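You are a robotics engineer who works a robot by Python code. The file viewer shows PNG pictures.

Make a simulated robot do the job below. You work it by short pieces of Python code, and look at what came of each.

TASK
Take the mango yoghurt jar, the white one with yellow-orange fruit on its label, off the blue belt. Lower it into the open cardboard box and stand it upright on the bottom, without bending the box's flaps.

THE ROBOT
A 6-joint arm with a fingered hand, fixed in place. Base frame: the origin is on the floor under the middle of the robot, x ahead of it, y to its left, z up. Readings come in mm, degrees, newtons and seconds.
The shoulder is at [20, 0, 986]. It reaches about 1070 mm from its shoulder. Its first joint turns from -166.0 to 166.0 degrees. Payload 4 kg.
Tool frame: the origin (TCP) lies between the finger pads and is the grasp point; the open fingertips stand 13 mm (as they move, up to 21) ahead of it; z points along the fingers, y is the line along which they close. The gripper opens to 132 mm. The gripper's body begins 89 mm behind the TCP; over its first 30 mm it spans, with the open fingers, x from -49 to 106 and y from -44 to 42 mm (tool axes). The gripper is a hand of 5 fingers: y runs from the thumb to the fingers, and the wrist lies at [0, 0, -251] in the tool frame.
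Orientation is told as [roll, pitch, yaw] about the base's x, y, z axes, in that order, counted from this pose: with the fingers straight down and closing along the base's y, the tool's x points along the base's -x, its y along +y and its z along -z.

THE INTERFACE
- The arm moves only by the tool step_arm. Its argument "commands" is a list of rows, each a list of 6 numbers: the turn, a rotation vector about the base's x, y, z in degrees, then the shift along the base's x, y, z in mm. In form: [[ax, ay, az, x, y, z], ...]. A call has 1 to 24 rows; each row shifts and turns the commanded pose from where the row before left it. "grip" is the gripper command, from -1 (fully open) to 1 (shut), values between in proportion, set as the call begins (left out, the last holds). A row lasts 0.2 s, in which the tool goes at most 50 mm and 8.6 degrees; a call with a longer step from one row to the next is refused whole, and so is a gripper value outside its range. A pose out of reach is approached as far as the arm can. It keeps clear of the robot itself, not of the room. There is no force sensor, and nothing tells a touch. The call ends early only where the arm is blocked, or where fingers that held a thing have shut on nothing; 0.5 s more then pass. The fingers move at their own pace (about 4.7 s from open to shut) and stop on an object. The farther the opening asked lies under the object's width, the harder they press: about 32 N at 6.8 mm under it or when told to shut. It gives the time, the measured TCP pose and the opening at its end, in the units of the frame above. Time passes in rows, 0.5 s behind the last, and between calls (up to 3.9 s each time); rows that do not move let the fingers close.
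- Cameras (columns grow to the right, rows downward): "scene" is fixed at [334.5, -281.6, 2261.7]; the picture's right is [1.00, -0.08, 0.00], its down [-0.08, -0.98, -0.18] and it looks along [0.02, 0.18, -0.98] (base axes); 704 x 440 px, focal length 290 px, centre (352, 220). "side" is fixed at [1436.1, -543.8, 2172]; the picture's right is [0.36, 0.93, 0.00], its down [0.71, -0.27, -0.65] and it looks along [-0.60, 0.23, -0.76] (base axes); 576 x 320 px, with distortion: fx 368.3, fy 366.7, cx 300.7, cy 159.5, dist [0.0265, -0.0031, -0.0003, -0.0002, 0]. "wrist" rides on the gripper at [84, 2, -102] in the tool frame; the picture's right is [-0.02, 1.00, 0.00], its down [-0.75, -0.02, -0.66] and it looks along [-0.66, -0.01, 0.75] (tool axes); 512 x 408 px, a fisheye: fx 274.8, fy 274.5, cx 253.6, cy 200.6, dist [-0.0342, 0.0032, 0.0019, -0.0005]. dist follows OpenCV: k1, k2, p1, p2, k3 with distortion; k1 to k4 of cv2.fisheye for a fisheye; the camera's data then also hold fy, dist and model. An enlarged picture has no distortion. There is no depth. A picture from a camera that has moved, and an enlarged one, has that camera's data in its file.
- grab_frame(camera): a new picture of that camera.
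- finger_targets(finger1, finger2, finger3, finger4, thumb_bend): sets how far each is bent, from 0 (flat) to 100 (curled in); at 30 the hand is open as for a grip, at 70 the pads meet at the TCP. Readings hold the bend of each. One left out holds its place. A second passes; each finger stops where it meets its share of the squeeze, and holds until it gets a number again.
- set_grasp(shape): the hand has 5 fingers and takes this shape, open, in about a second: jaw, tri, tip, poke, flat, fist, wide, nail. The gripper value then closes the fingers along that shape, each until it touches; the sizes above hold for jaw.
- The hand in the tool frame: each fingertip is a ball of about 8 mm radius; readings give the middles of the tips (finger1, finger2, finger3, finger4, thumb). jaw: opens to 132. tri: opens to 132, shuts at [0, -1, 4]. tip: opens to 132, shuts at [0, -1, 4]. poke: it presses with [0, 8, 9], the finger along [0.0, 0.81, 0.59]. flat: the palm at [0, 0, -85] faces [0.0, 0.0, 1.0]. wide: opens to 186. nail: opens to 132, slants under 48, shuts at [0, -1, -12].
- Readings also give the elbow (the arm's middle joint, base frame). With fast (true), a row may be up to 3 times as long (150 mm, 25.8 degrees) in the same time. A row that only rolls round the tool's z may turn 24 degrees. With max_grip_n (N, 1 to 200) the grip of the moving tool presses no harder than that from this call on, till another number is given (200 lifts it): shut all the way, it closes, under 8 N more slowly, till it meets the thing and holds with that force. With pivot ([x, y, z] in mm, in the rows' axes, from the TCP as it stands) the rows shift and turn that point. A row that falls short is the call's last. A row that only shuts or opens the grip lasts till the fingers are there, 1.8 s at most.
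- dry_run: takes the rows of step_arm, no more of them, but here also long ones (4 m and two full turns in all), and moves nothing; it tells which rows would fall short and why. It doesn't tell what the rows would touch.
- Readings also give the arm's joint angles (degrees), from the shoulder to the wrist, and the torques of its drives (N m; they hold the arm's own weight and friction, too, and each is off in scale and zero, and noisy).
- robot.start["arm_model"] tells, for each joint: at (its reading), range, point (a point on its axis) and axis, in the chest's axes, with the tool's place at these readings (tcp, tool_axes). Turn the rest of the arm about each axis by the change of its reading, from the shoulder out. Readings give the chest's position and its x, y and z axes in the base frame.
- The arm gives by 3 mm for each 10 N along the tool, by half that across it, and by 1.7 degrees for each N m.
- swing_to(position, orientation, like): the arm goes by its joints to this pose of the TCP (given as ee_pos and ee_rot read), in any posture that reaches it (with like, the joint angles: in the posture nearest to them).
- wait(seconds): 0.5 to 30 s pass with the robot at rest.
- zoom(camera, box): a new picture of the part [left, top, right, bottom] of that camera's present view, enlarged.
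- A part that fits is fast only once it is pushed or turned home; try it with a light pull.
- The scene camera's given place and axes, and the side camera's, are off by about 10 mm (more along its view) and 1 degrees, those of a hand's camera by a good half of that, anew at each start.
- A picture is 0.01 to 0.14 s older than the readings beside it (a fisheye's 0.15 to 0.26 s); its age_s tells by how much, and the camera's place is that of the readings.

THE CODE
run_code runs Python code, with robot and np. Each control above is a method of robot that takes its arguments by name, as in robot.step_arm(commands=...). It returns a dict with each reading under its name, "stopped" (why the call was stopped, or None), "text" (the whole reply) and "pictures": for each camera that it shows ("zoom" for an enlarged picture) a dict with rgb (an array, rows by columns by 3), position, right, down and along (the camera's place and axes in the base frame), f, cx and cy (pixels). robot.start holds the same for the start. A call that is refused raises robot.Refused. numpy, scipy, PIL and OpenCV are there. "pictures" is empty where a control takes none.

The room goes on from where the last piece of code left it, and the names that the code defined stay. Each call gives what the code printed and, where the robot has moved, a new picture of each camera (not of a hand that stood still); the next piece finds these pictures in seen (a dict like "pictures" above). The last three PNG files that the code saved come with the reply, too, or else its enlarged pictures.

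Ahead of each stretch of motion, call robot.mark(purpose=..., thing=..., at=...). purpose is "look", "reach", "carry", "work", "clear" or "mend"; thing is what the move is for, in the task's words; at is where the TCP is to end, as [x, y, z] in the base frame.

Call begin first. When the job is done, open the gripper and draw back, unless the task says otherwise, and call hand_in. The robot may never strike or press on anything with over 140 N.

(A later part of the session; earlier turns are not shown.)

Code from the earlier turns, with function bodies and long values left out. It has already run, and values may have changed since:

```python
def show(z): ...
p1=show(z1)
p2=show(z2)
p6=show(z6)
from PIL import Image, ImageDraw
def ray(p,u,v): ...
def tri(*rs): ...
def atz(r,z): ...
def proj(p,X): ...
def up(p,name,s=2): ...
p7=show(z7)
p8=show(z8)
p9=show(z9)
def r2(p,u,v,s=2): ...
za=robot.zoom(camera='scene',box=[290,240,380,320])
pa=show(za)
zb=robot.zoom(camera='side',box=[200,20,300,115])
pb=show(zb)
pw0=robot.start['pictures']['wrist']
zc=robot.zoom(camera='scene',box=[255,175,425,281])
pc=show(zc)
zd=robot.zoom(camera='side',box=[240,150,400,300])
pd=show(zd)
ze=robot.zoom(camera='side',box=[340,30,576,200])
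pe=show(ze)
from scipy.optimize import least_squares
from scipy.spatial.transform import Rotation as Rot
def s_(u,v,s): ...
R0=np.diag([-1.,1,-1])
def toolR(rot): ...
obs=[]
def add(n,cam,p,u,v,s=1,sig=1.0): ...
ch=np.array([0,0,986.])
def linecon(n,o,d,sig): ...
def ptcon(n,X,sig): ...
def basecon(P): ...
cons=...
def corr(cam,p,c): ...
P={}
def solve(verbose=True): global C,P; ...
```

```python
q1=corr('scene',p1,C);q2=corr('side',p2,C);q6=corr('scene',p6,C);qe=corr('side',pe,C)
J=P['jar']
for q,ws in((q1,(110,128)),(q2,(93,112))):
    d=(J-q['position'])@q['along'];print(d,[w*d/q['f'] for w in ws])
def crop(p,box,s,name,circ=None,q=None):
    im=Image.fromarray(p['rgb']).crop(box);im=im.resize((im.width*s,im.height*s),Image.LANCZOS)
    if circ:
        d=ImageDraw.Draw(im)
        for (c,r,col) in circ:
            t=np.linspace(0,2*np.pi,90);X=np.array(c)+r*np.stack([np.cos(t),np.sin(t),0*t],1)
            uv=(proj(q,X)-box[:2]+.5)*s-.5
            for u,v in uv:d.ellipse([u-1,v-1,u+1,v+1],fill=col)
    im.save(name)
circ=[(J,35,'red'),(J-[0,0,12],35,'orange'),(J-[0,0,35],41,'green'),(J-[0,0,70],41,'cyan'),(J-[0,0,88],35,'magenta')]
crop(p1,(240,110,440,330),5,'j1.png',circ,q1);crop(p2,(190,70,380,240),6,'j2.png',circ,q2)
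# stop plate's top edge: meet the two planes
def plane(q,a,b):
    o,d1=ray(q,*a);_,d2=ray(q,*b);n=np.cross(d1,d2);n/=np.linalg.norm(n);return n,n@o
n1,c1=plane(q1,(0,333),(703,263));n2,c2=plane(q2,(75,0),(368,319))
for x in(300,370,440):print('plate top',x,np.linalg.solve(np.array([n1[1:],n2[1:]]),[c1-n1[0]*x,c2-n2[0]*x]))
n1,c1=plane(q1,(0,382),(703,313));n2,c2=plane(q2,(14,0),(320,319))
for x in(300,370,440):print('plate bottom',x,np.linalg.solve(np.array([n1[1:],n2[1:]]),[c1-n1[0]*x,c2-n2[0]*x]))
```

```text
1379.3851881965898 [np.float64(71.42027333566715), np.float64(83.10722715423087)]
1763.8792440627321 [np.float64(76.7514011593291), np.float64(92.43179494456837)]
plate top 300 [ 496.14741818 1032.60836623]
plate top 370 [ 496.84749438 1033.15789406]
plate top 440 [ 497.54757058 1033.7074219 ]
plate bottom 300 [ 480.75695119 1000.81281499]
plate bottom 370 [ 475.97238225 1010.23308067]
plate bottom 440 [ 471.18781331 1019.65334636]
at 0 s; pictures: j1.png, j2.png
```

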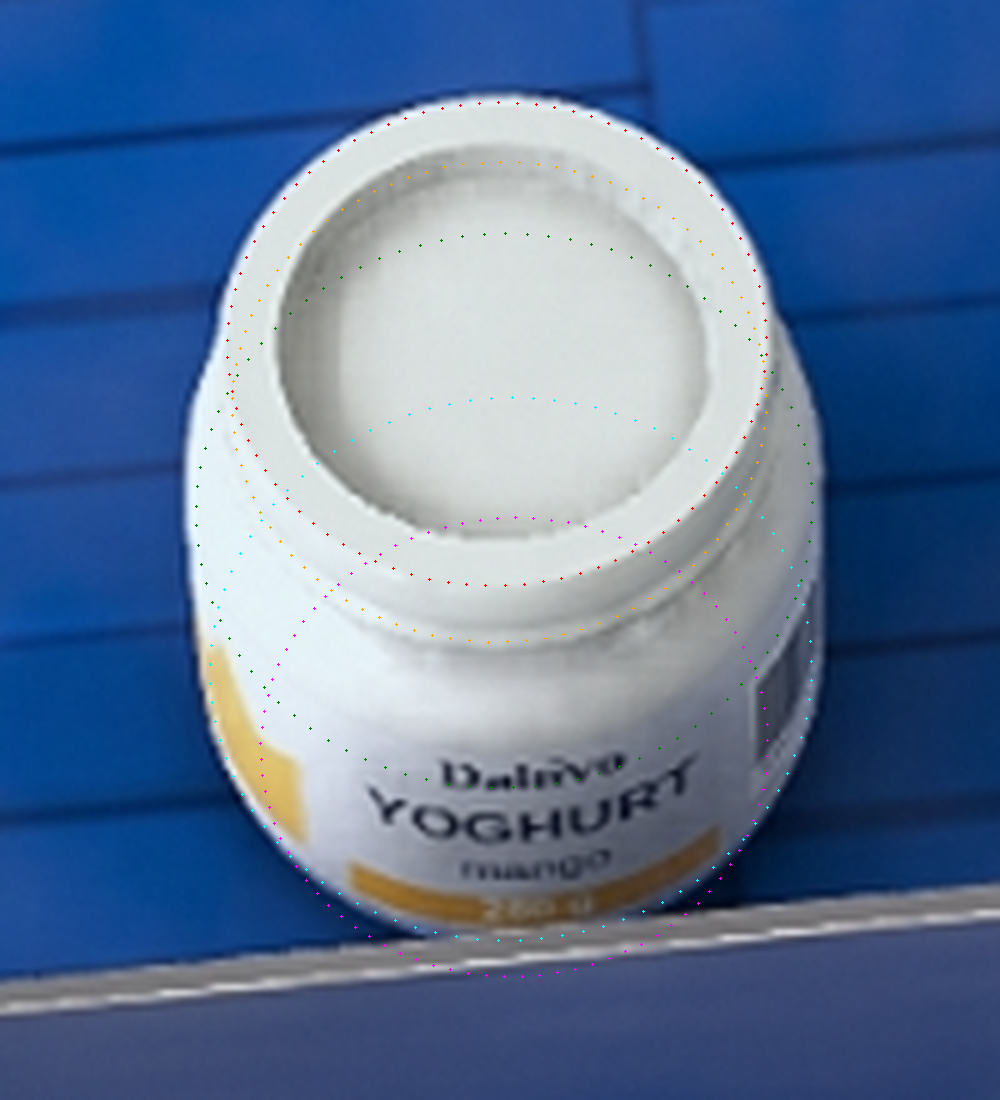

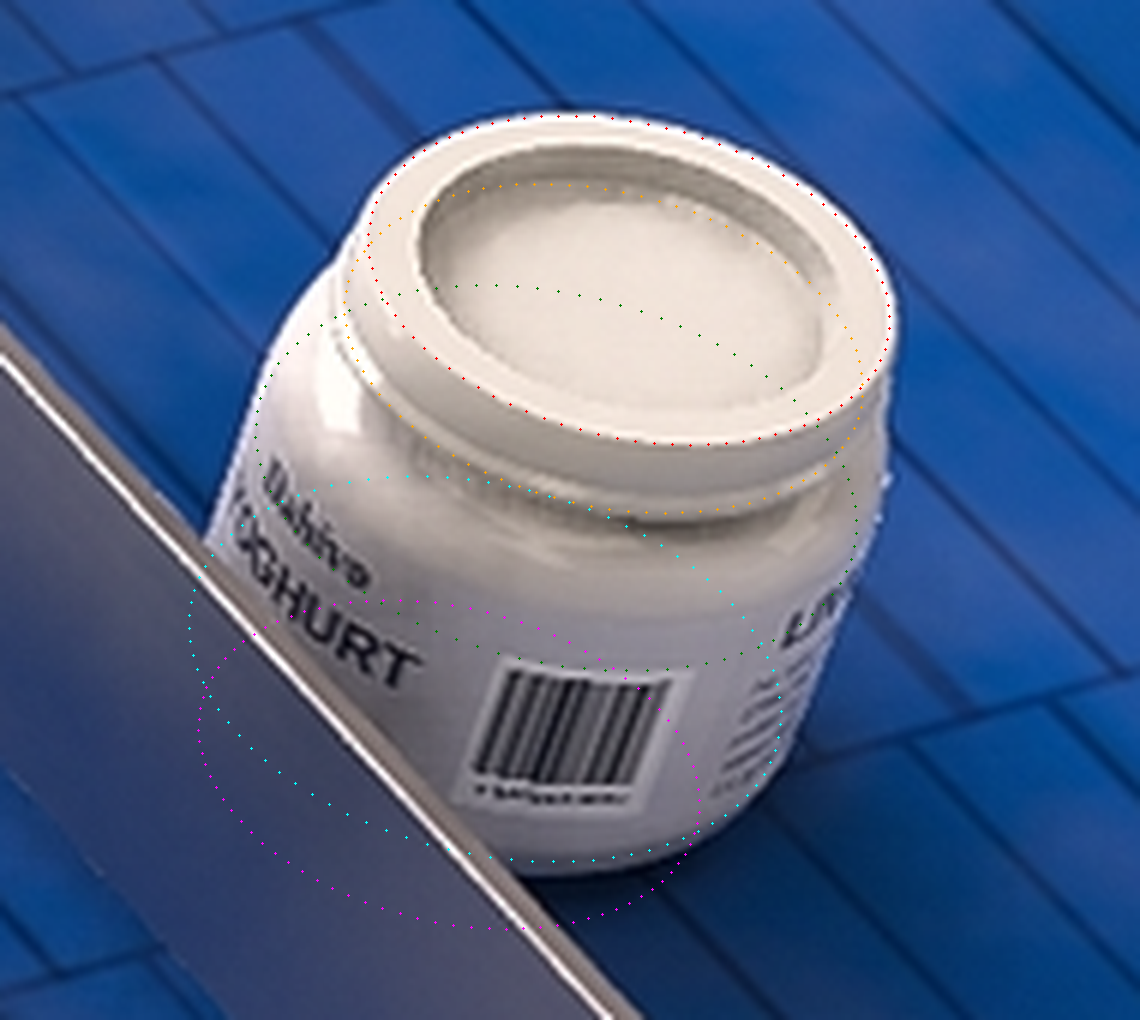

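```python
zf=robot.zoom(camera='scene',box=[240,280,350,390]);pf=show(zf)
zg=robot.zoom(camera='side',box=[145,70,255,150]);pg=show(zg)
zh=robot.zoom(camera='side',box=[205,0,335,72]);ph=show(zh)
up(pf,'af.png');up(pg,'ag.png');up(ph,'ah.png')
```

```text
{'position': array([ 334.5, -281.6, 2261.7]), 'right': array([ 0.9965, -0.0837,  0.    ]), 'down': array([-0.0823, -0.9797, -0.1827]), 'along': array([ 0.0153,  0.1821, -0.9832]), 'f': 1158.8, 'cx': 580.0, 'cy': -240.0, 'age_s': 0.045} (440, 704, 3)
{'position': array([1436.1, -543.8, 2172. ]), 'right': array([0.3604, 0.9328, 0.    ]), 'down': array([ 0.7099, -0.2743, -0.6486]), 'along': array([-0.605 ,  0.2338, -0.7611]), 'f': 1468.8, 'cx': 687.7, 'cy': 357.7, 'age_s': 0.038} (320, 576, 3)
{'position': array([1436.1, -543.8, 2172. ]), 'right': array([0.3604, 0.9328, 0.    ]), 'down': array([ 0.7099, -0.2743, -0.6486]), 'along': array([-0.605 ,  0.2338, -0.7611]), 'f': 1636.8, 'cx': 423.7, 'cy': 708.5, 'age_s': 0.038} (320, 576, 3)
at 0 s; pictures: af.png, ag.png, ah.png
```

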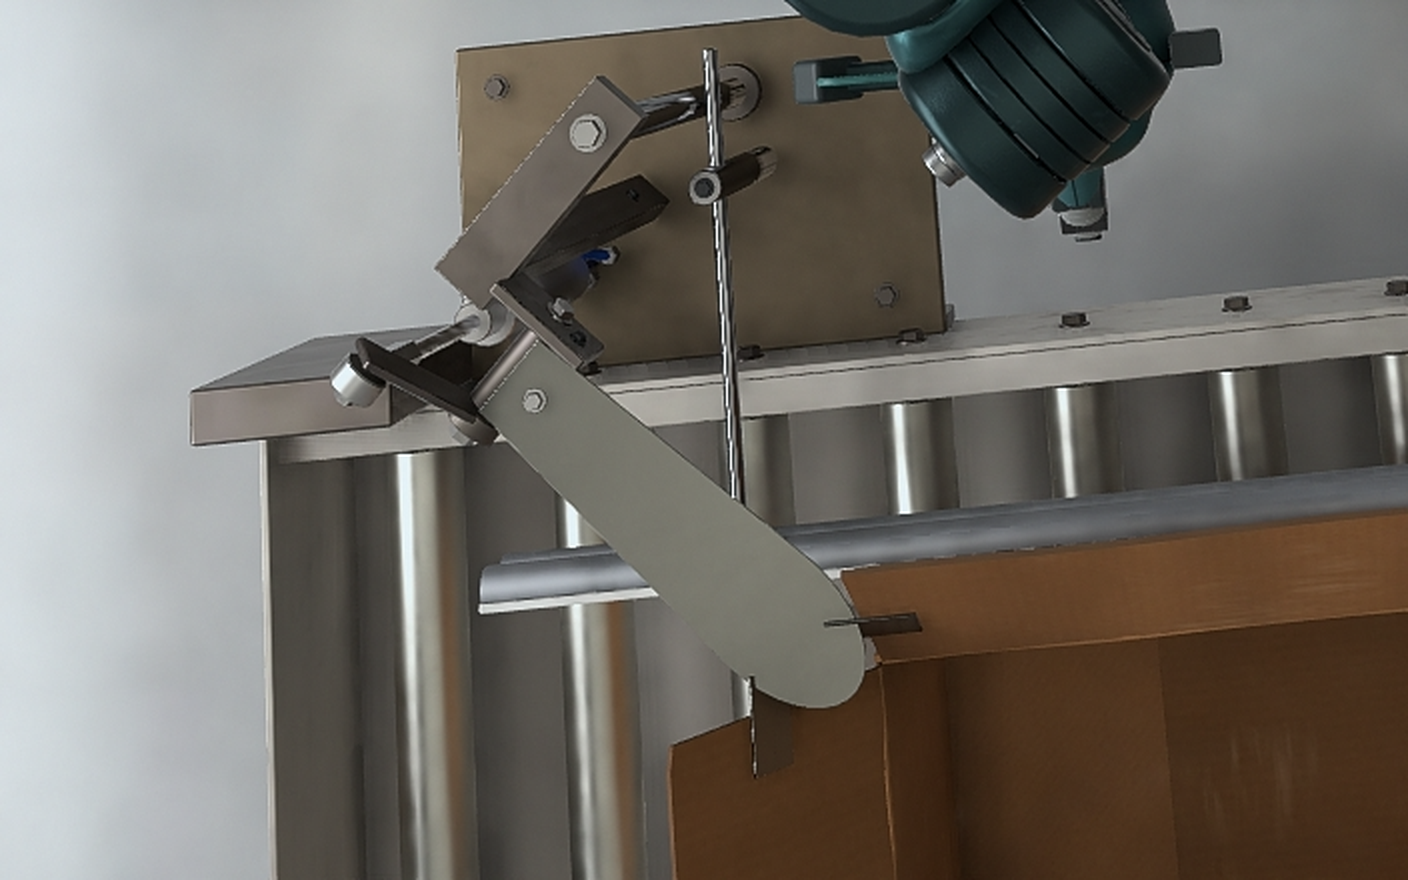

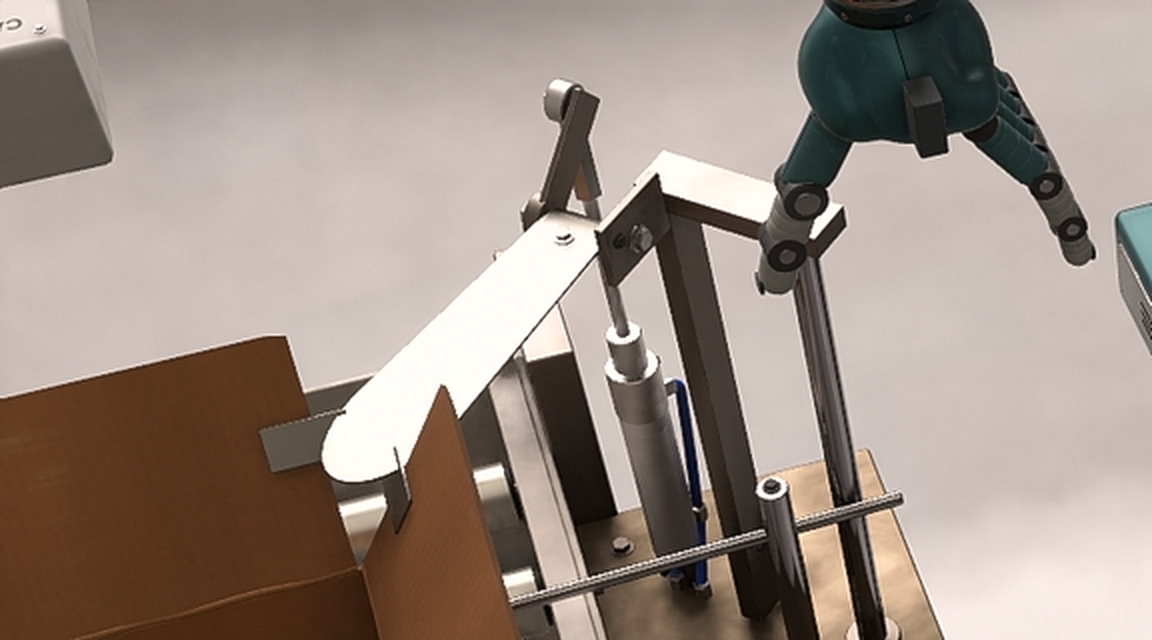

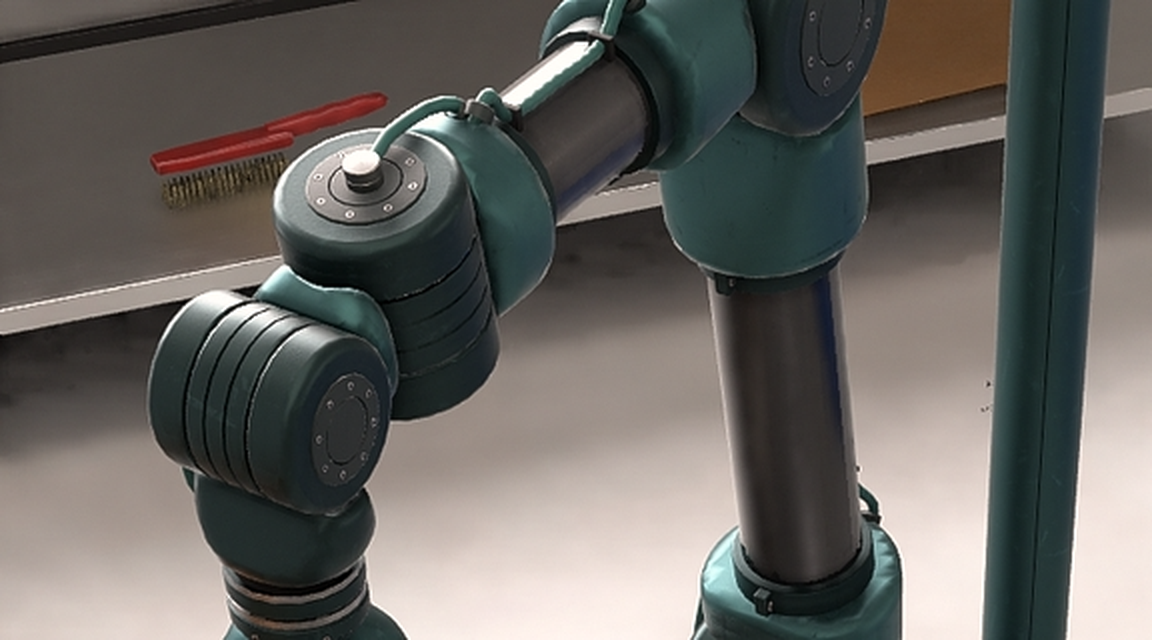

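```python
add('j5cap','side',ph,362,160,2,1.5)
add('padbolt','scene',pf,535,400,2,1);add('padbolt','side',pg,564,236,2,1)
add('post','scene',pf,704,187,2,1);add('post','side',pg,772,485,2,1)
add('clipN','scene',pf,918,614,2,1.5);add('clipN','side',pg,399,533,2,3)
add('clipN0','scene',pf,824,624,2,1.5);add('clipN0','side',pg,395,448,2,1.5)
add('clipW','scene',pf,755,778,2,1.5);add('clipW','side',pg,260,431,2,1.5)
add('lever','scene',pf,360,339,2,2);add('lever','side',pg,597,96,2,2)
solve()
AM=robot.start['arm_model']
q0=np.array(AM['at']);AP=np.array(AM['point'])+ch;AX=np.array(AM['axis']);T0=np.array(AM['tcp'])+ch;TR0=np.array(AM['tool_axes']).T
RG=np.array(AM['range'])
def fk(q):
    R=np.eye(3);t=np.zeros(3);L=[]
    for i in range(7):
        if i!=2:
            Ri=Rot.from_rotvec(AX[i]/np.linalg.norm(AX[i])*np.radians(q[i]-q0[i])).as_matrix()
            t=t+R@(AP[i]-Ri@AP[i]);R=R@Ri
        L.append((R,t))
    return R@T0+t,R@TR0,L
act=[0,1,3,4,5,6]
def ik(X,R,qi):
    def f(v):
        q=np.zeros(7);q[act]=v;p,Rr,_=fk(q)
        return np.concatenate([p-X,200*Rot.from_matrix(Rr@R.T).as_rotvec()])
    s=least_squares(f,np.clip(np.array(qi)[act],RG[act,0]+.01,RG[act,1]-.01),bounds=(RG[act,0],RG[act,1]))
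    q=np.zeros(7);q[act]=s.x;return q,np.linalg.norm(s.fun)
qh=corr('side',ph,C)
nrm=AX[1];fdir=(AP[5]-AP[4]);fdir/=np.linalg.norm(fdir);fup=-AX[4]
def inplane(u,v):
    o,d=r2(qh,u,v);X=o+d*((AP[1]-o)@nrm)/(d@nrm);return round((X-AP[4])@fdir,1),round((X-AP[4])@fup,1)
print('tube',inplane(527,161),inplane(592,107),'elbow',(AP[3]-AP[4])@fdir,(AP[3]-AP[4])@fup,'j5 top',inplane(366,183))
```

```text
cost 13.736582854760083 {'scene': array([ 0.38,  0.81, -0.09, -2.6 , -7.97, 12.83]), 'side': array([ 0.36, -0.75,  0.42, -1.36, 19.52, -1.24]), 'wrist': array([-0.32,  0.12, -0.34,  4.54,  0.49, -4.18])}
bNW [368.1 193.4  13.8] [ 5.9  2.9 10.1] [0.0, 0.1]
bSE [ 702.8 -133.9   13.8] [ 5.7  3.2 10.1] [0.1, 0.4, 1.0]
bSW [ 372.  -136.9   13.8] [ 5.6  2.5 10.1] [0.1, 0.2]
botSW [ 128.6 -941.3  615.8] [5.4 4.6 6.1] [0.1, 0.1]
clipN [ 151.9 -621.8  933.3] [3.7 3.2 6.7] [0.6, 1.3]
clipN0 [ 105.  -616.2  956.4] [3.7 2.7 4.5] [0.1, 0.1]
clipW [  64.6 -687.9  957.2] [4.  3.1 4.6] [0.1, 0.2]
f4 [ 304.9 -251.  1162.9] [1.9 1.7 1.9] [0.6]
fEN [ 699.4 -650.3 1020.6] [3.8 3.4 4.3] [0.4, 0.3]
fES [ 701.3 -930.4 1019.1] [4.4 4.5 4.2] [0.3, 0.3, 0.2]
fNE [ 638.5 -572.1 1014.1] [3.5 3.  4.2] [0.1, 0.1]
fNW [ 126.4 -578.1 1012.1] [3.2 2.6 3.9] [0.5, 0.5, 0.9]
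fWN [  29.3 -659.7  991.6] [4.  3.1 4.9] [0.0, 0.0]
fl [ 270.4 -938.8  615.7] [5.1 4.6 6. ] [0.1, 0.1]
j5cap [ 224.5 -266.9 1487.3] [1.5 1.4 2.9] [0.1, 0.2]
j6cap [ 302.6 -299.7 1420.5] [2.7 1.8 1.4] [0.2]
jar [ 370.1  581.1 1036.9] [4.3 4.5 4.4] [0.2, 0.3]
lever [-125.7 -446.2  994.2] [4.9 2.8 6. ] [0.1, 0.1]
padbolt [ -44.4 -489.8  958.1] [3.5 2.3 4. ] [0.0, 0.0]
ped [534.3  28.1 742.5] [3.6 2.3 5.1] [0.2, 0.3]
post [  10.1 -401.1  759. ] [3.9 2.  4.9] [0.1, 0.1]
rb0 [213.8  -0.9  40.9] [5.8 1.7 9.2] [0.8, 0.5]
rb120 [-108.9  186.1   41. ] [6.7 2.2 9.2] [0.8]
rb240 [-109.  -186.4   41. ] [6.7 2.  9.2] [0.6]
rb300 [ 105.9 -186.9   41. ] [6.  2.  9.2] [0.6]
rb60 [106.7 186.   40.9] [6.  2.1 9.2] [0.9]
rimNW [ 123.1 -655.9  886.7] [3.7 3.  4. ] [0.3, 0.2, 0.3]
rimSE [ 646.8 -938.3  886.9] [4.5 4.5 4. ] [0.4, 0.2, 0.5]
rimSW [ 126.3 -942.2  886.8] [4.6 4.3 3.9] [0.4, 0.4]
rod0 [ 57.3 929.6 970.8] [6.4 7.2 5.8] [0.3, 0.3]
rod1 [159.4 999.3 970.8] [6.5 7.5 5.8] [0.2, 0.3]
rod2 [264.4 914.  971.1] [6.  7.  5.8] [0.3, 0.4]
rod3 [370.7 910.2 971. ] [5.9 6.9 5.6] [0.3, 0.6]
rod4 [476.1 909.7 971.2] [5.9 7.  5.8] [0.2, 0.3]
rod5 [583.9 920.4 970.9] [6.  7.2 5.8] [0.4, 0.5]
rod6 [693.5 904.3 971.2] [6.1 7.2 5.8] [0.3, 0.5]
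th [ 270.9 -400.1 1163.8] [2.  1.7 2. ] [1.1]
tube (np.float64(-97.7), np.float64(-14.2)) (np.float64(-146.6), np.float64(-20.2)) elbow -273.228803336816 -40.40568000000013 j5 top (np.float64(1.0), np.float64(43.5))
at 0 s; pictures: none, as the robot has not moved
```

```python
tdir=(AP[4]-AP[3]);TL=np.linalg.norm(tdir);tdir/=TL
# cylinders in start configuration: link, a, b, radius, name
CY=[(3,AP[4]-tdir*175,AP[4]-tdir*75,27.5,'tube'),(3,AP[4]-tdir*82,AP[4]-tdir*65,31,'collar5'),(3,AP[4]-tdir*66,AP[4]-tdir*30,37,'sleeve5'),
    (3,AP[4]-tdir*182,AP[4]-tdir*165,33,'collarE'),(3,AP[3],AP[4]-tdir*182,44,'sleeveE'),
    (3,AP[4]-fup*44,AP[4]+fup*44,39,'j5'),(4,AP[5]-AX[5]*42,AP[5]+AX[5]*42,37,'j6'),(3,AP[3]-nrm*60,AP[3]+nrm*60,55,'elbow')]
def cylpts(a,b,r,n=48,m=2):
    ax=(b-a)/np.linalg.norm(b-a);u=np.cross(ax,[.3,.5,.8]);u/=np.linalg.norm(u);v=np.cross(ax,u)
    t=np.linspace(0,2*np.pi,n,endpoint=False)
    return np.concatenate([a+(b-a)*s+r*(np.outer(np.cos(t),u)+np.outer(np.sin(t),v)) for s in np.linspace(0,1,m)])
def overlay(p,cam,q,name,s=2,extra=None):
    qq=corr(cam,p,C);im=Image.fromarray(p['rgb']);im=im.resize((im.width*s,im.height*s),Image.LANCZOS);d=ImageDraw.Draw(im)
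    sets=[]
    if q is not None:
        L=fk(q)[2]
        for (l,a,b,r,n),col in zip(CY,['red','yellow','cyan','yellow','cyan','magenta','lime','orange']):
            R,t=L[l];sets.append((cylpts(R@a+t,R@b+t,r),col))
    for X,col in sets+(extra or []):
        for u,v in (proj(qq,X)+.5)*s-.5:d.ellipse([u-1,v-1,u+1,v+1],fill=col)
    im.save(name)
overlay(ph,'side',q0,'o1.png');overlay(pc,'scene',q0,'o2.png')
im=Image.new('RGB',(1408,880+640));im.paste(Image.fromarray(p1['rgb']).resize((1408,880),Image.LANCZOS),(0,0));im.paste(Image.fromarray(p2['rgb']).resize((1152,640),Image.LANCZOS),(0,880));im.save('o3.png')
```

```text
at 0 s; pictures: o1.png, o2.png, o3.png
```

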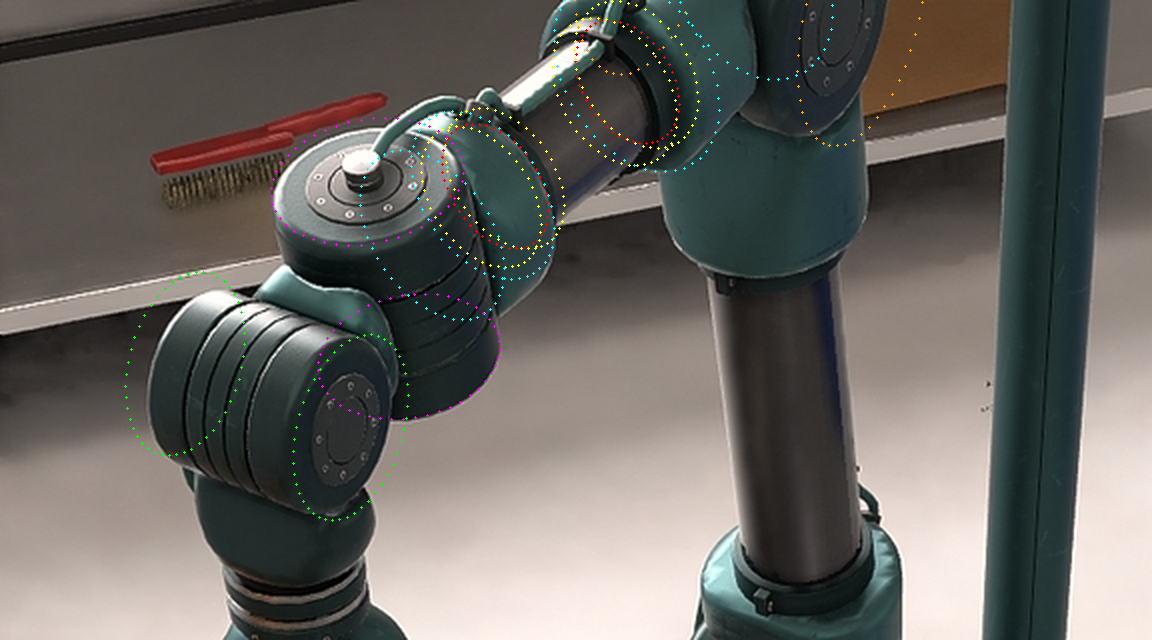

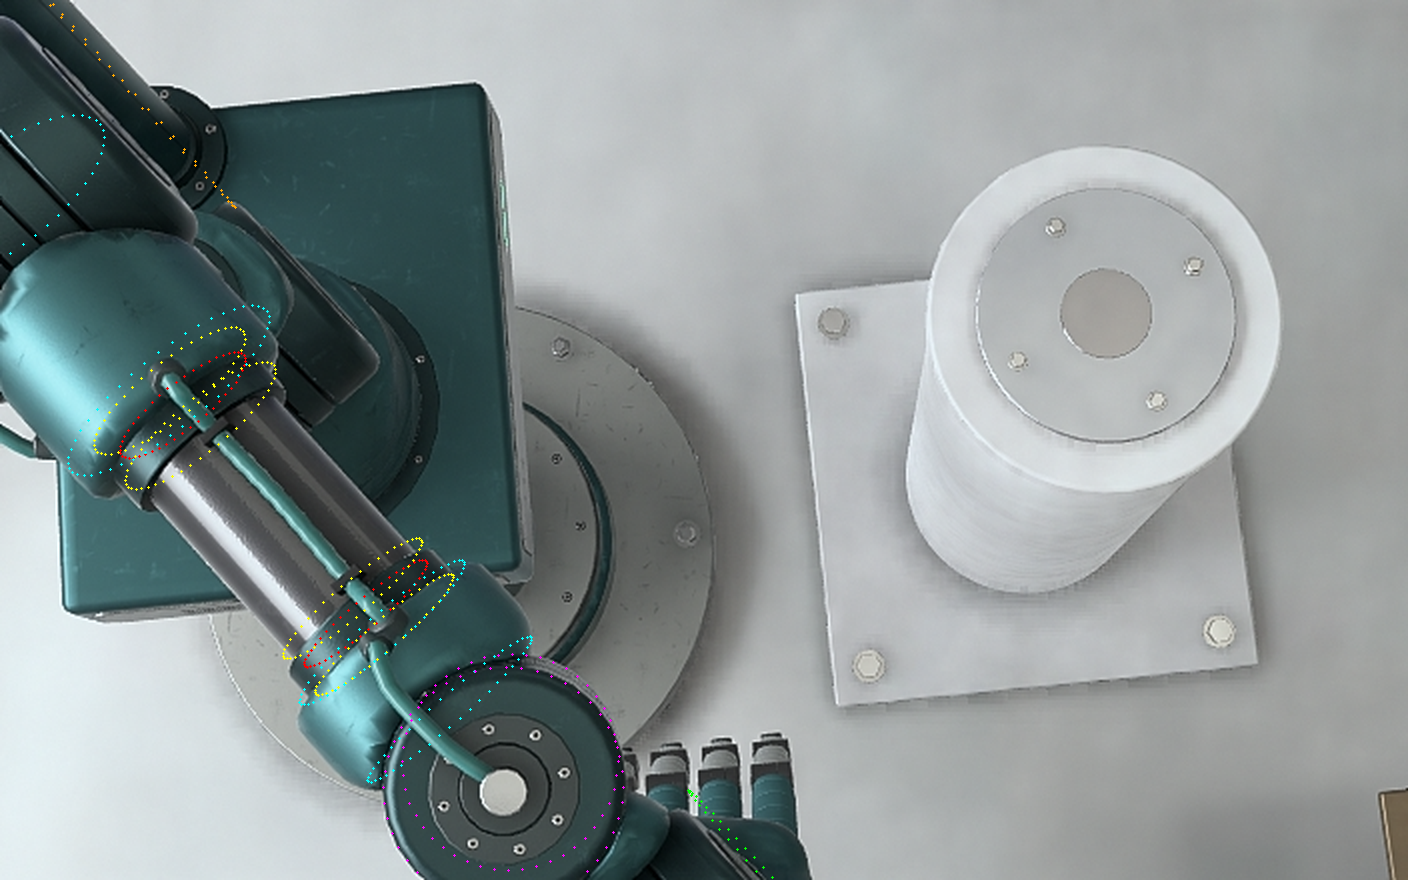

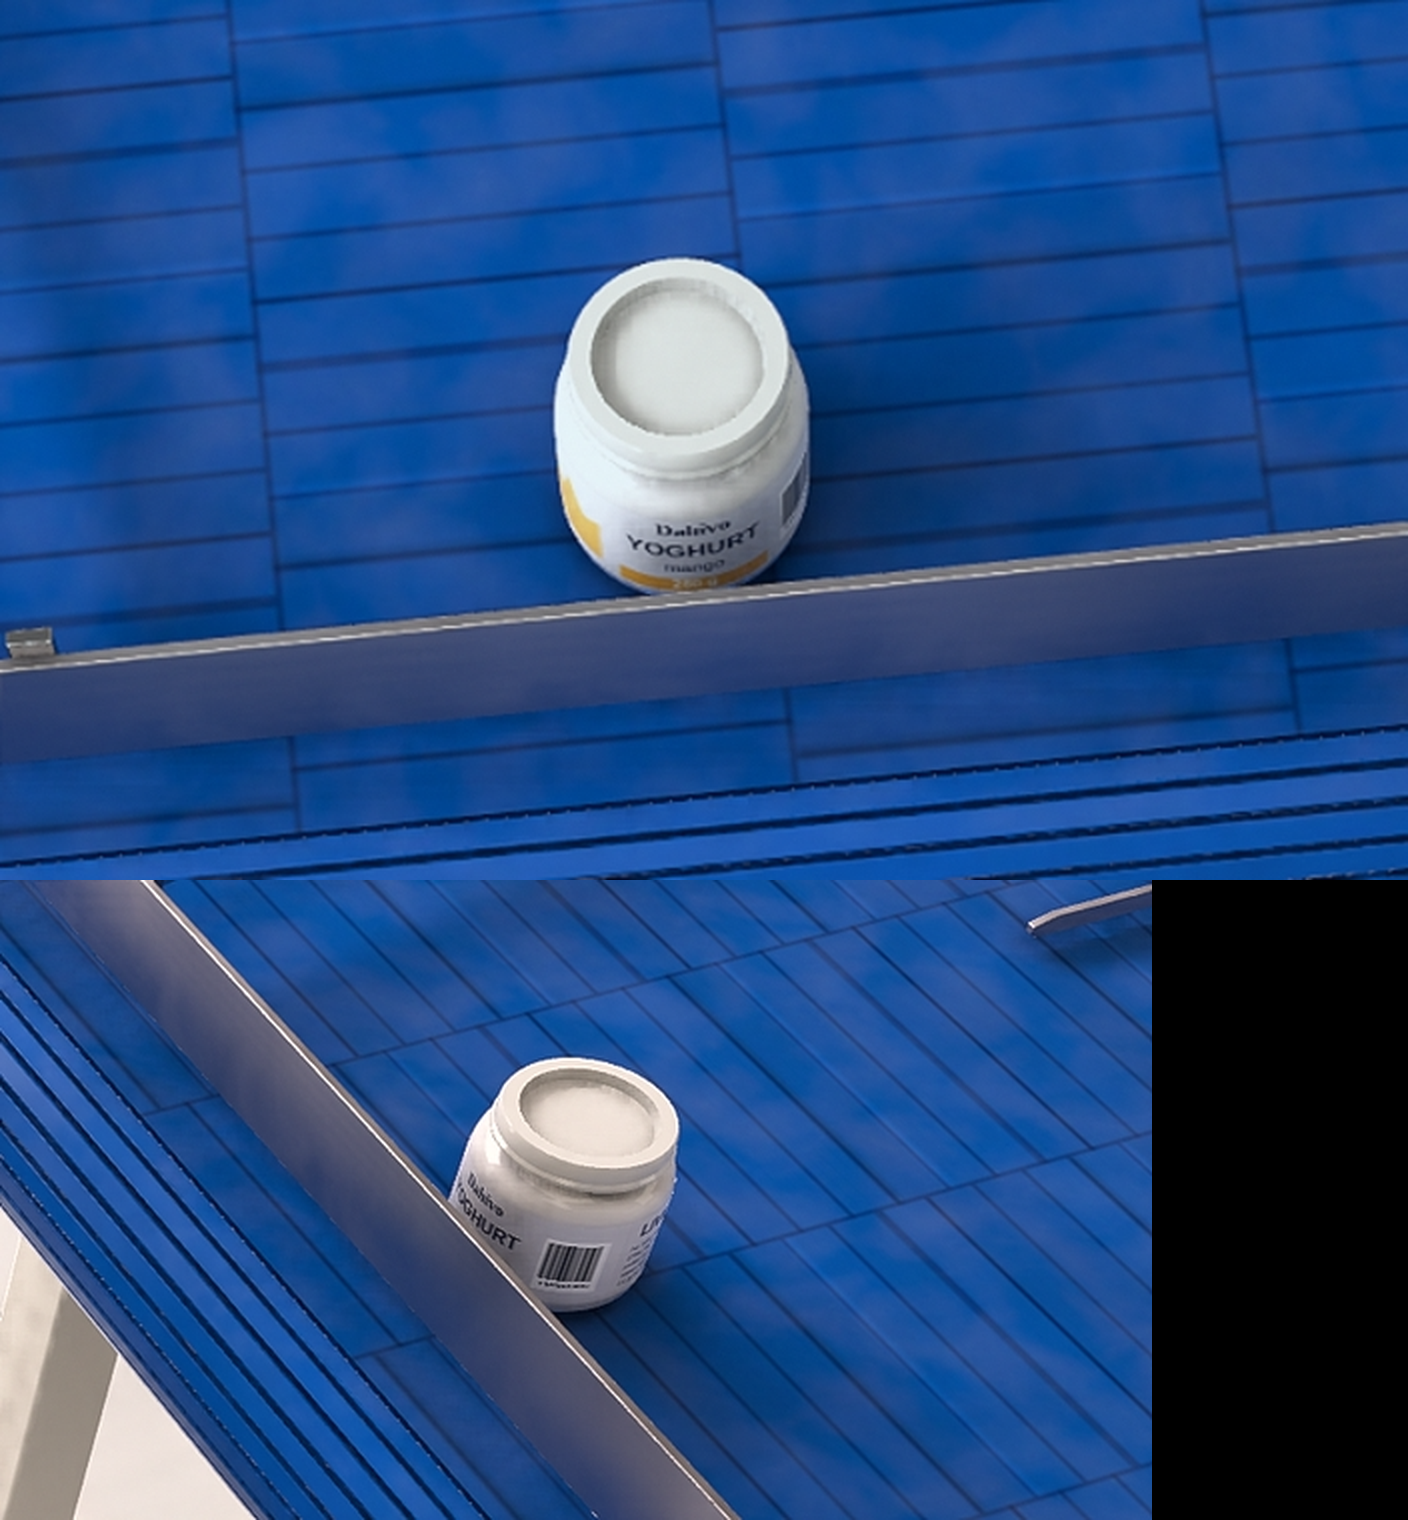

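```python
q1=corr('scene',p1,C);q2=corr('side',p2,C)
for (a,b,c,d) in [((230,0),(299,828),(145,234),(980,1)),((711,0),(796,780),(358,477),(1150,255))]:
    n1,c1=plane(q1,s_(*a,2),s_(*b,2));n2,c2=plane(q2,s_(*c,2),s_(*d,2))
    for y in(500,580,700):print('seam',y,np.linalg.solve(np.array([n1[[0,2]],n2[[0,2]]]),[c1-n1[1]*y,c2-n2[1]*y]).round(1))
def sdf_cyl(X,a,b,r):
    L=np.linalg.norm(b-a);ax=(b-a)/L;v=X-(a+b)/2;h=v@ax;rad=np.linalg.norm(v-np.outer(h,ax),axis=1)
    d=np.stack([rad-r,abs(h)-L/2],1);return np.minimum(d.max(1),0)+np.linalg.norm(np.maximum(d,0),axis=1)
def quad(a,b,c,d,n,m):
    a,b,c,d=map(np.array,(a,b,c,d));return np.array([(a*(1-s)+b*s)*(1-t)+(d*(1-s)+c*s)*t for s in np.linspace(0,1,n) for t in np.linspace(0,1,m)])
def env():
    rimNE=P['rimNW']+P['rimSE']-P['rimSW'];dz=np.array([0,0,P['botSW'][2]-P['rimSW'][2]])
    qf=corr('scene',pf,C)
    pad=np.array([atz(r2(qf,*uv),P['padbolt'][2]) for uv in [(540,340),(600,392),(660,442),(720,490),(780,535),(830,578),(857,620),(865,660),(855,695),(820,708),(780,700),(745,678),(690,625),(620,553),(550,480),(485,412),(800,640),(750,580)]])
    return {'flapN':quad(P['rimNW'],rimNE,P['fNE'],P['fNW'],180,20),'flapW':quad(P['rimNW'],P['rimSW'],P['fWN']+[3,-280,0],P['fWN'],50,20),
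     'wallN':quad(P['rimNW'],rimNE,rimNE+dz,P['rimNW']+dz,60,40),'wallW':quad(P['rimNW'],P['rimSW'],P['rimSW']+dz,P['rimNW']+dz,40,40),'wallS':quad(P['rimSW'],P['rimSE'],P['rimSE']+dz,P['rimSW']+dz,60,40),
     'paddle':np.vstack([pad,quad([105,-617,957],[156,-617,957],[156,-617,935],[105,-617,935],10,3),quad([65,-640,957],[65,-690,957],[65,-690,935],[65,-640,935],10,3)])}
E=env()
def clear(q,top=4):
    L=fk(q)[2];out=[]
    for l,a,b,r,n in CY:
        R,t=L[l]
        for k,X in E.items():out.append((round(float(sdf_cyl(X,R@a+t,R@b+t,r).min()),1),n,k))
    return sorted(out)[:top]
qi=[77,65,0,40,0,70,58]
for z in(660,700,710):
  for x in(185,210):
    for y in(-720,-735,-750,-765):
        q,e=ik(np.array([x,y,z]),toolR([0,0,135]),qi);print(x,y,z,q.round(0),round(e,1),clear(q))
```

```text
seam 500 [229.9 959. ]
seam 580 [229.2 960.8]
seam 700 [228.2 963.5]
seam 500 [398.6 959.1]
seam 580 [397.7 958.9]
seam 700 [396.3 958.7]
185 -720 660 [77. 69.  0. 61. -0. 50. 58.] 0.0 [(-20.0, 'tube', 'flapN'), (-13.6, 'sleeve5', 'flapN'), (-10.1, 'j5', 'paddle'), (-8.7, 'j5', 'flapN')]
185 -735 660 [77. 71.  0. 56. -0. 53. 58.] 0.0 [(-26.6, 'tube', 'flapN'), (-9.0, 'sleeve5', 'flapN'), (-8.4, 'collar5', 'flapN'), (-6.6, 'sleeve5', 'paddle')]
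185 -750 660 [78. 74.  0. 50. -0. 56. 57.] 0.0 [(-26.4, 'tube', 'flapN'), (-6.5, 'sleeve5', 'paddle'), (-5.9, 'collar5', 'flapN'), (-3.5, 'sleeve5', 'flapN')]
185 -765 660 [78. 77.  0. 43. -0. 61. 57.] 0.0 [(-25.8, 'tube', 'flapN'), (-6.9, 'collar5', 'paddle'), (-3.0, 'collar5', 'flapN'), (-1.4, 'sleeve5', 'paddle')]
210 -720 660 [75. 70.  0. 59. -0. 51. 60.] 0.0 [(-21.2, 'tube', 'flapN'), (-14.9, 'sleeve5', 'flapN'), (-10.1, 'j5', 'flapN'), (-8.4, 'collar5', 'flapN')]
210 -735 660 [76. 72.  0. 53. -0. 54. 59.] 0.0 [(-26.0, 'tube', 'flapN'), (-9.0, 'sleeve5', 'flapN'), (-8.3, 'collar5', 'flapN'), (-4.2, 'j5', 'flapN')]
210 -750 660 [76. 75.  0. 47. -0. 58. 59.] 0.0 [(-26.8, 'tube', 'flapN'), (-8.3, 'collar5', 'flapN'), (-6.2, 'sleeve5', 'flapN'), (-0.6, 'sleeve5', 'paddle')]
210 -765 660 [76. 78.  0. 40. -0. 62. 59.] 0.0 [(-26.3, 'tube', 'flapN'), (-6.2, 'collar5', 'flapN'), (-2.7, 'sleeve5', 'flapN'), (-2.2, 'collar5', 'paddle')]
185 -720 700 [77. 66.  0. 62. -0. 52. 58.] 0.0 [(-1.3, 'sleeve5', 'flapN'), (-1.0, 'collar5', 'flapN'), (2.9, 'tube', 'flapN'), (5.2, 'j5', 'flapN')]
185 -735 700 [77. 68.  0. 57. -0. 55. 58.] 0.0 [(1.1, 'tube', 'flapN'), (1.6, 'collar5', 'flapN'), (4.0, 'sleeve5', 'flapN'), (8.1, 'j5', 'paddle')]
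185 -750 700 [78. 70.  0. 51. -0. 59. 57.] 0.0 [(-3.0, 'tube', 'flapN'), (6.9, 'collar5', 'flapN'), (9.3, 'j5', 'paddle'), (10.5, 'sleeve5', 'flapN')]
185 -765 700 [78. 73.  0. 44. -0. 63. 57.] 0.0 [(-10.6, 'tube', 'flapN'), (11.2, 'collar5', 'flapN'), (13.0, 'j5', 'paddle'), (16.1, 'sleeve5', 'flapN')]
210 -720 700 [75. 66.  0. 60. -0. 54. 60.] 0.0 [(-3.7, 'collar5', 'flapN'), (-2.0, 'sleeve5', 'flapN'), (0.0, 'tube', 'flapN'), (3.9, 'j5', 'flapN')]
210 -735 700 [76. 69.  0. 55. -0. 57. 59.] 0.0 [(-2.3, 'tube', 'flapN'), (-0.8, 'collar5', 'flapN'), (2.3, 'sleeve5', 'flapN'), (11.5, 'j5', 'flapN')]
210 -750 700 [76. 71.  0. 49. -0. 60. 59.] 0.0 [(-7.1, 'tube', 'flapN'), (3.9, 'collar5', 'flapN'), (8.2, 'sleeve5', 'flapN'), (19.2, 'j5', 'flapN')]
210 -765 700 [76. 74.  0. 41. -0. 64. 59.] 0.0 [(-16.1, 'tube', 'flapN'), (8.1, 'collar5', 'flapN'), (13.6, 'sleeve5', 'flapN'), (19.1, 'sleeve5', 'paddle')]
185 -720 710 [77. 65.  0. 62. -0. 53. 58.] 0.0 [(1.4, 'sleeve5', 'flapN'), (5.9, 'collar5', 'flapN'), (9.3, 'j5', 'flapN'), (11.1, 'tube', 'flapN')]
185 -735 710 [77. 67.  0. 57. -0. 56. 58.] 0.0 [(4.7, 'collar5', 'flapN'), (7.8, 'sleeve5', 'flapN'), (8.0, 'tube', 'flapN'), (13.9, 'j5', 'paddle')]
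185 -750 710 [78. 69.  0. 51. -0. 59. 57.] 0.0 [(4.1, 'tube', 'flapN'), (10.3, 'collar5', 'flapN'), (14.3, 'sleeve5', 'flapN'), (15.5, 'j5', 'paddle')]
185 -765 710 [78. 72.  0. 44. -0. 63. 57.] 0.0 [(-3.3, 'tube', 'flapN'), (14.9, 'collar5', 'flapN'), (17.2, 'j5', 'paddle'), (20.1, 'sleeve5', 'flapN')]
210 -720 710 [75. 66.  0. 60. -0. 54. 60.] 0.0 [(1.0, 'sleeve5', 'flapN'), (3.3, 'collar5', 'flapN'), (8.0, 'tube', 'flapN'), (8.1, 'j5', 'flapN')]
210 -735 710 [76. 68.  0. 55. -0. 57. 59.] 0.0 [(2.7, 'collar5', 'flapN'), (4.8, 'tube', 'flapN'), (6.3, 'sleeve5', 'flapN'), (15.7, 'j5', 'flapN')]
210 -750 710 [76. 70.  0. 49. -0. 61. 59.] 0.0 [(0.1, 'tube', 'flapN'), (7.8, 'collar5', 'flapN'), (12.3, 'sleeve5', 'flapN'), (23.5, 'j5', 'flapN')]
210 -765 710 [76. 74.  0. 42. -0. 65. 59.] 0.0 [(-8.7, 'tube', 'flapN'), (12.3, 'collar5', 'flapN'), (17.9, 'sleeve5', 'flapN'), (26.6, 'sleeve5', 'paddle')]
at 0 s; pictures: none, as the robot has not moved
```

```python
cmd={'p':np.array([270.,-325,1168]),'R':toolR([0,0,0])}
def bez(pts,n=400):
    from math import comb
    pts=np.array(pts,float);k=len(pts)-1;t=np.linspace(0,1,n)[:,None]
    return sum(comb(k,i)*t**i*(1-t)**(k-i)*pts[i] for i in range(k+1))
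def sample(path,n,a=3,b=3):
    L=np.r_[0,np.cumsum(np.linalg.norm(np.diff(path,axis=0),axis=1))]
    i=np.arange(n);w=np.minimum(1,np.minimum((i+1)/(a+1),(n-i)/(b+1)));s=np.cumsum(w)/w.sum()
    return np.stack([np.interp(s*L[-1],L,path[:,k]) for k in range(3)],1),s
def mkrows(ps,Rs,start=None):
    st=start or cmd;p=st['p'];R=st['R'];rows=[]
    for X,Rn in zip(ps,Rs):
        rows.append([float(v) for v in np.r_[Rot.from_matrix(Rn@R.T).as_rotvec(degrees=True),X-p].round(3)]);p,R=X,Rn
    return rows
log=[]
def go(ps,Rs,**kw):
    r=robot.step_arm(commands=mkrows(ps,Rs),**kw);cmd['p']=np.array(ps[-1],float);cmd['R']=Rs[-1];log.append(r)
    print(r['stopped']);print(r['text']);return r
ps,s=sample(bez([cmd['p'],[440,-60,1185],[390,400,1185],[370,581,1115]]),24,2,3)
Rs=[toolR([0,0,-45*k]) for k in s]
rows=mkrows(ps,Rs);print(np.linalg.norm(np.array(rows)[:,3:],axis=1).round(0))
print(robot.dry_run(commands=rows)['text'])
print(robot.dry_run(commands=mkrows([np.array(v,float) for v in([370,581,1045],[500,0,1200],[195,-738,1150],[195,-738,700])],[toolR([0,0,a]) for a in(-45,-90,-150,-150)]))['text'])
```

```text
[14. 29. 43. 43. 43. 43. 43. 43. 43. 43. 43. 43. 43. 43. 43. 43. 43. 43.
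 43. 43. 43. 33. 22. 11.]
every row is in reach
fingertips at the last pose, as now bent (base frame): [[397.0, 658.0, 1111.0], [414.0, 642.0, 1111.0], [431.0, 625.0, 1111.0], [447.0, 609.0, 1111.0], [316.0, 527.0, 1112.0]]
would fall short: row 1, 2, 3, 4 (row 1: the arm would meet the robot's body; short by 780.0 mm and 38.0 degrees; another posture of the arm reaches the last pose)
fingertips at the last pose, as now bent (base frame): [[262.0, -785.0, 695.0], [242.0, -796.0, 695.0], [222.0, -808.0, 695.0], [202.0, -820.0, 695.0], [157.0, -672.0, 697.0]]
at 0 s; pictures: scene, wrist, side
```

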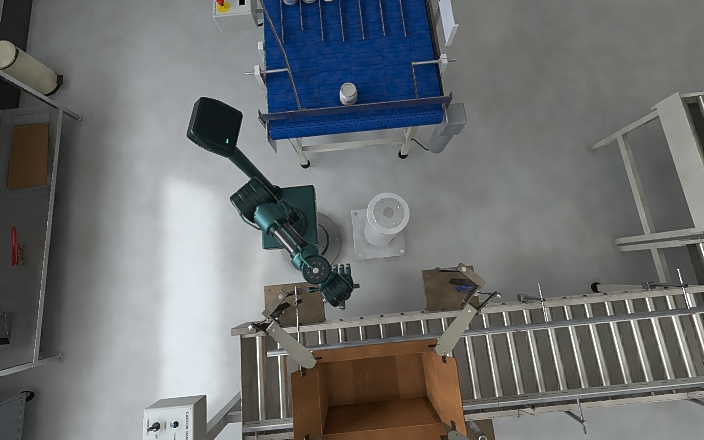

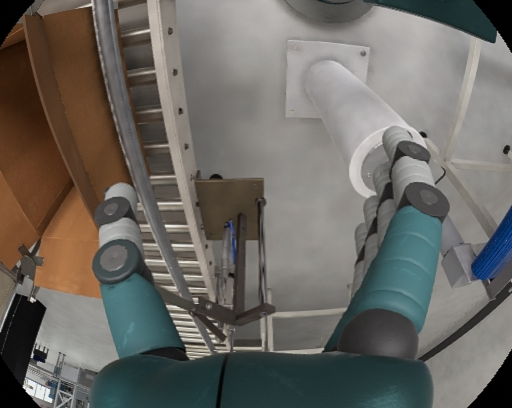

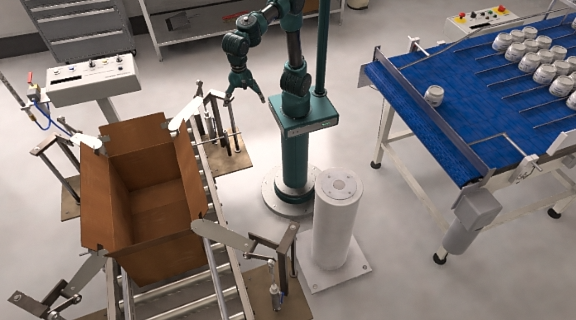

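```python
ps,s=sample(bez([cmd['p'],[490,-90,1185],[410,400,1185],[370,581,1110]]),24,2,3)
Rs=[toolR([0,0,-45*k]) for k in s]
d=robot.dry_run(commands=mkrows(ps,Rs));print(d['text'])
assert 'every row is in reach' in d['text']
robot.mark(purpose='reach',thing='mango yoghurt jar',at=[370,581,1044])
r1=go(ps,Rs,grip=-0.5)
```

```text
every row is in reach
fingertips at the last pose, as now bent (base frame): [[398.0, 658.0, 1106.0], [414.0, 642.0, 1106.0], [431.0, 625.0, 1106.0], [447.0, 609.0, 1106.0], [316.0, 527.0, 1107.0]]
None
time: 5.3
ee_pos: [369.2, 579.8, 1109.8]
ee_rot: [-0.1, 0.1, -44.9]
gripper_width: 97.0
shape: jaw
bend: [40.0, 40.0, 40.0, 40.0, 41.0]
fingertips: [[34.4, 57.3, 5.0], [11.4, 58.4, 5.2], [-11.9, 58.5, 5.0], [-34.7, 58.4, 4.7], [-0.2, -60.0, 2.1]]
joint angles: [-59.2, 39.3, 0.0, 49.1, 2.3, 91.5, 11.6]
joint torques: [0.35, -30.43, -0.31, -8.98, -0.13, -0.12, 0.03]
elbow: [183.9, 274.7, 1310.3]
joints allow a turn about the tool's z of: [170.0, -200.0]
chest position: [-1.5, -0.4, 985.9]
chest axes: [[1.0, 0.0, 0.0], [0.0, 1.0, 0.0], [0.0, 0.0, 1.0]]
at 5 s; pictures: scene, wrist, side
```

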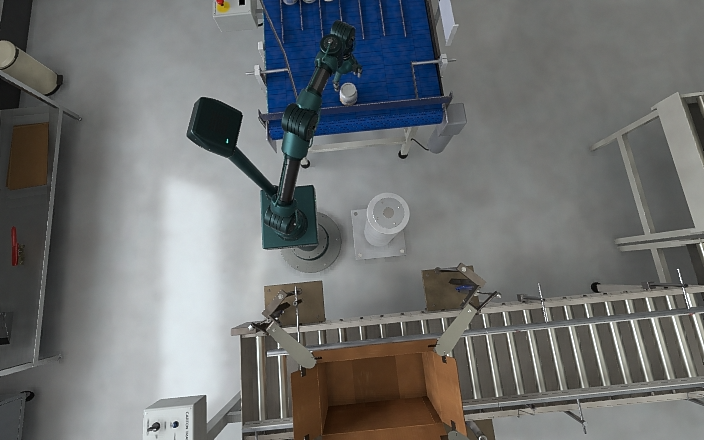

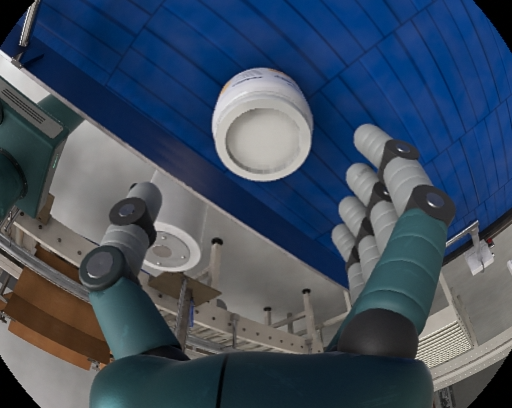

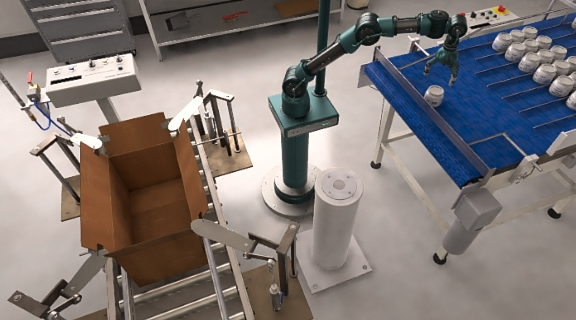

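```python
def Z(cam,box,name=None,s=2):
    z=robot.zoom(camera=cam,box=box);p=z['pictures']['zoom']
    if cam=='wrist':p['toolR']=toolR(log[-1]['ee_rot'])
    if name:up(p,name,s)
    return p
pw1=seen['wrist'];pw1['toolR']=toolR(r1['ee_rot'])
b1=Z('side',[395,35,485,115],'b1.png');b2=Z('scene',[300,15,390,110],'b2.png');b3=Z('wrist',[180,55,345,190],'b3.png')
print({k:v for k,v in b3.items() if k!='rgb'})
print({k:v for k,v in pw1.items() if k!='rgb'})
print(fk(r1['joint angles'])[0])
```

```text
{'position': array([ 310.8,  638. , 1211.5]), 'right': array([0.7191, 0.695 , 0.0012]), 'down': array([ 0.5226, -0.5418,  0.6583]), 'along': array([ 0.4581, -0.4727, -0.7528]), 'f': 731.1, 'cx': 226.1, 'cy': 497.7, 'age_s': 0.17, 'toolR': array([[-7.08338759e-01,  7.05868338e-01, -2.46826140e-03],
       [ 7.05870496e-01,  7.08340909e-01, -4.30981290e-06],
       [ 1.74532837e-03, -1.74532571e-03, -9.99996954e-01]])}
{'position': array([ 310.8,  638. , 1211.5]), 'right': array([0.7191, 0.695 , 0.0012]), 'down': array([ 0.5226, -0.5418,  0.6583]), 'along': array([ 0.4581, -0.4727, -0.7528]), 'f': 274.8, 'cx': 253.6, 'cy': 200.6, 'fy': 274.5, 'dist': array([-0.0342,  0.0032,  0.0019, -0.0005]), 'model': 'fisheye', 'age_s': 0.17, 'toolR': array([[-7.08338759e-01,  7.05868338e-01, -2.46826140e-03],
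       [ 7.05870496e-01,  7.08340909e-01, -4.30981290e-06],
       [ 1.74532837e-03, -1.74532571e-03, -9.99996954e-01]])}
[ 368.47306995  578.72477913 1111.23451247]
at 5 s; pictures: b1.png, b2.png, b3.png
```

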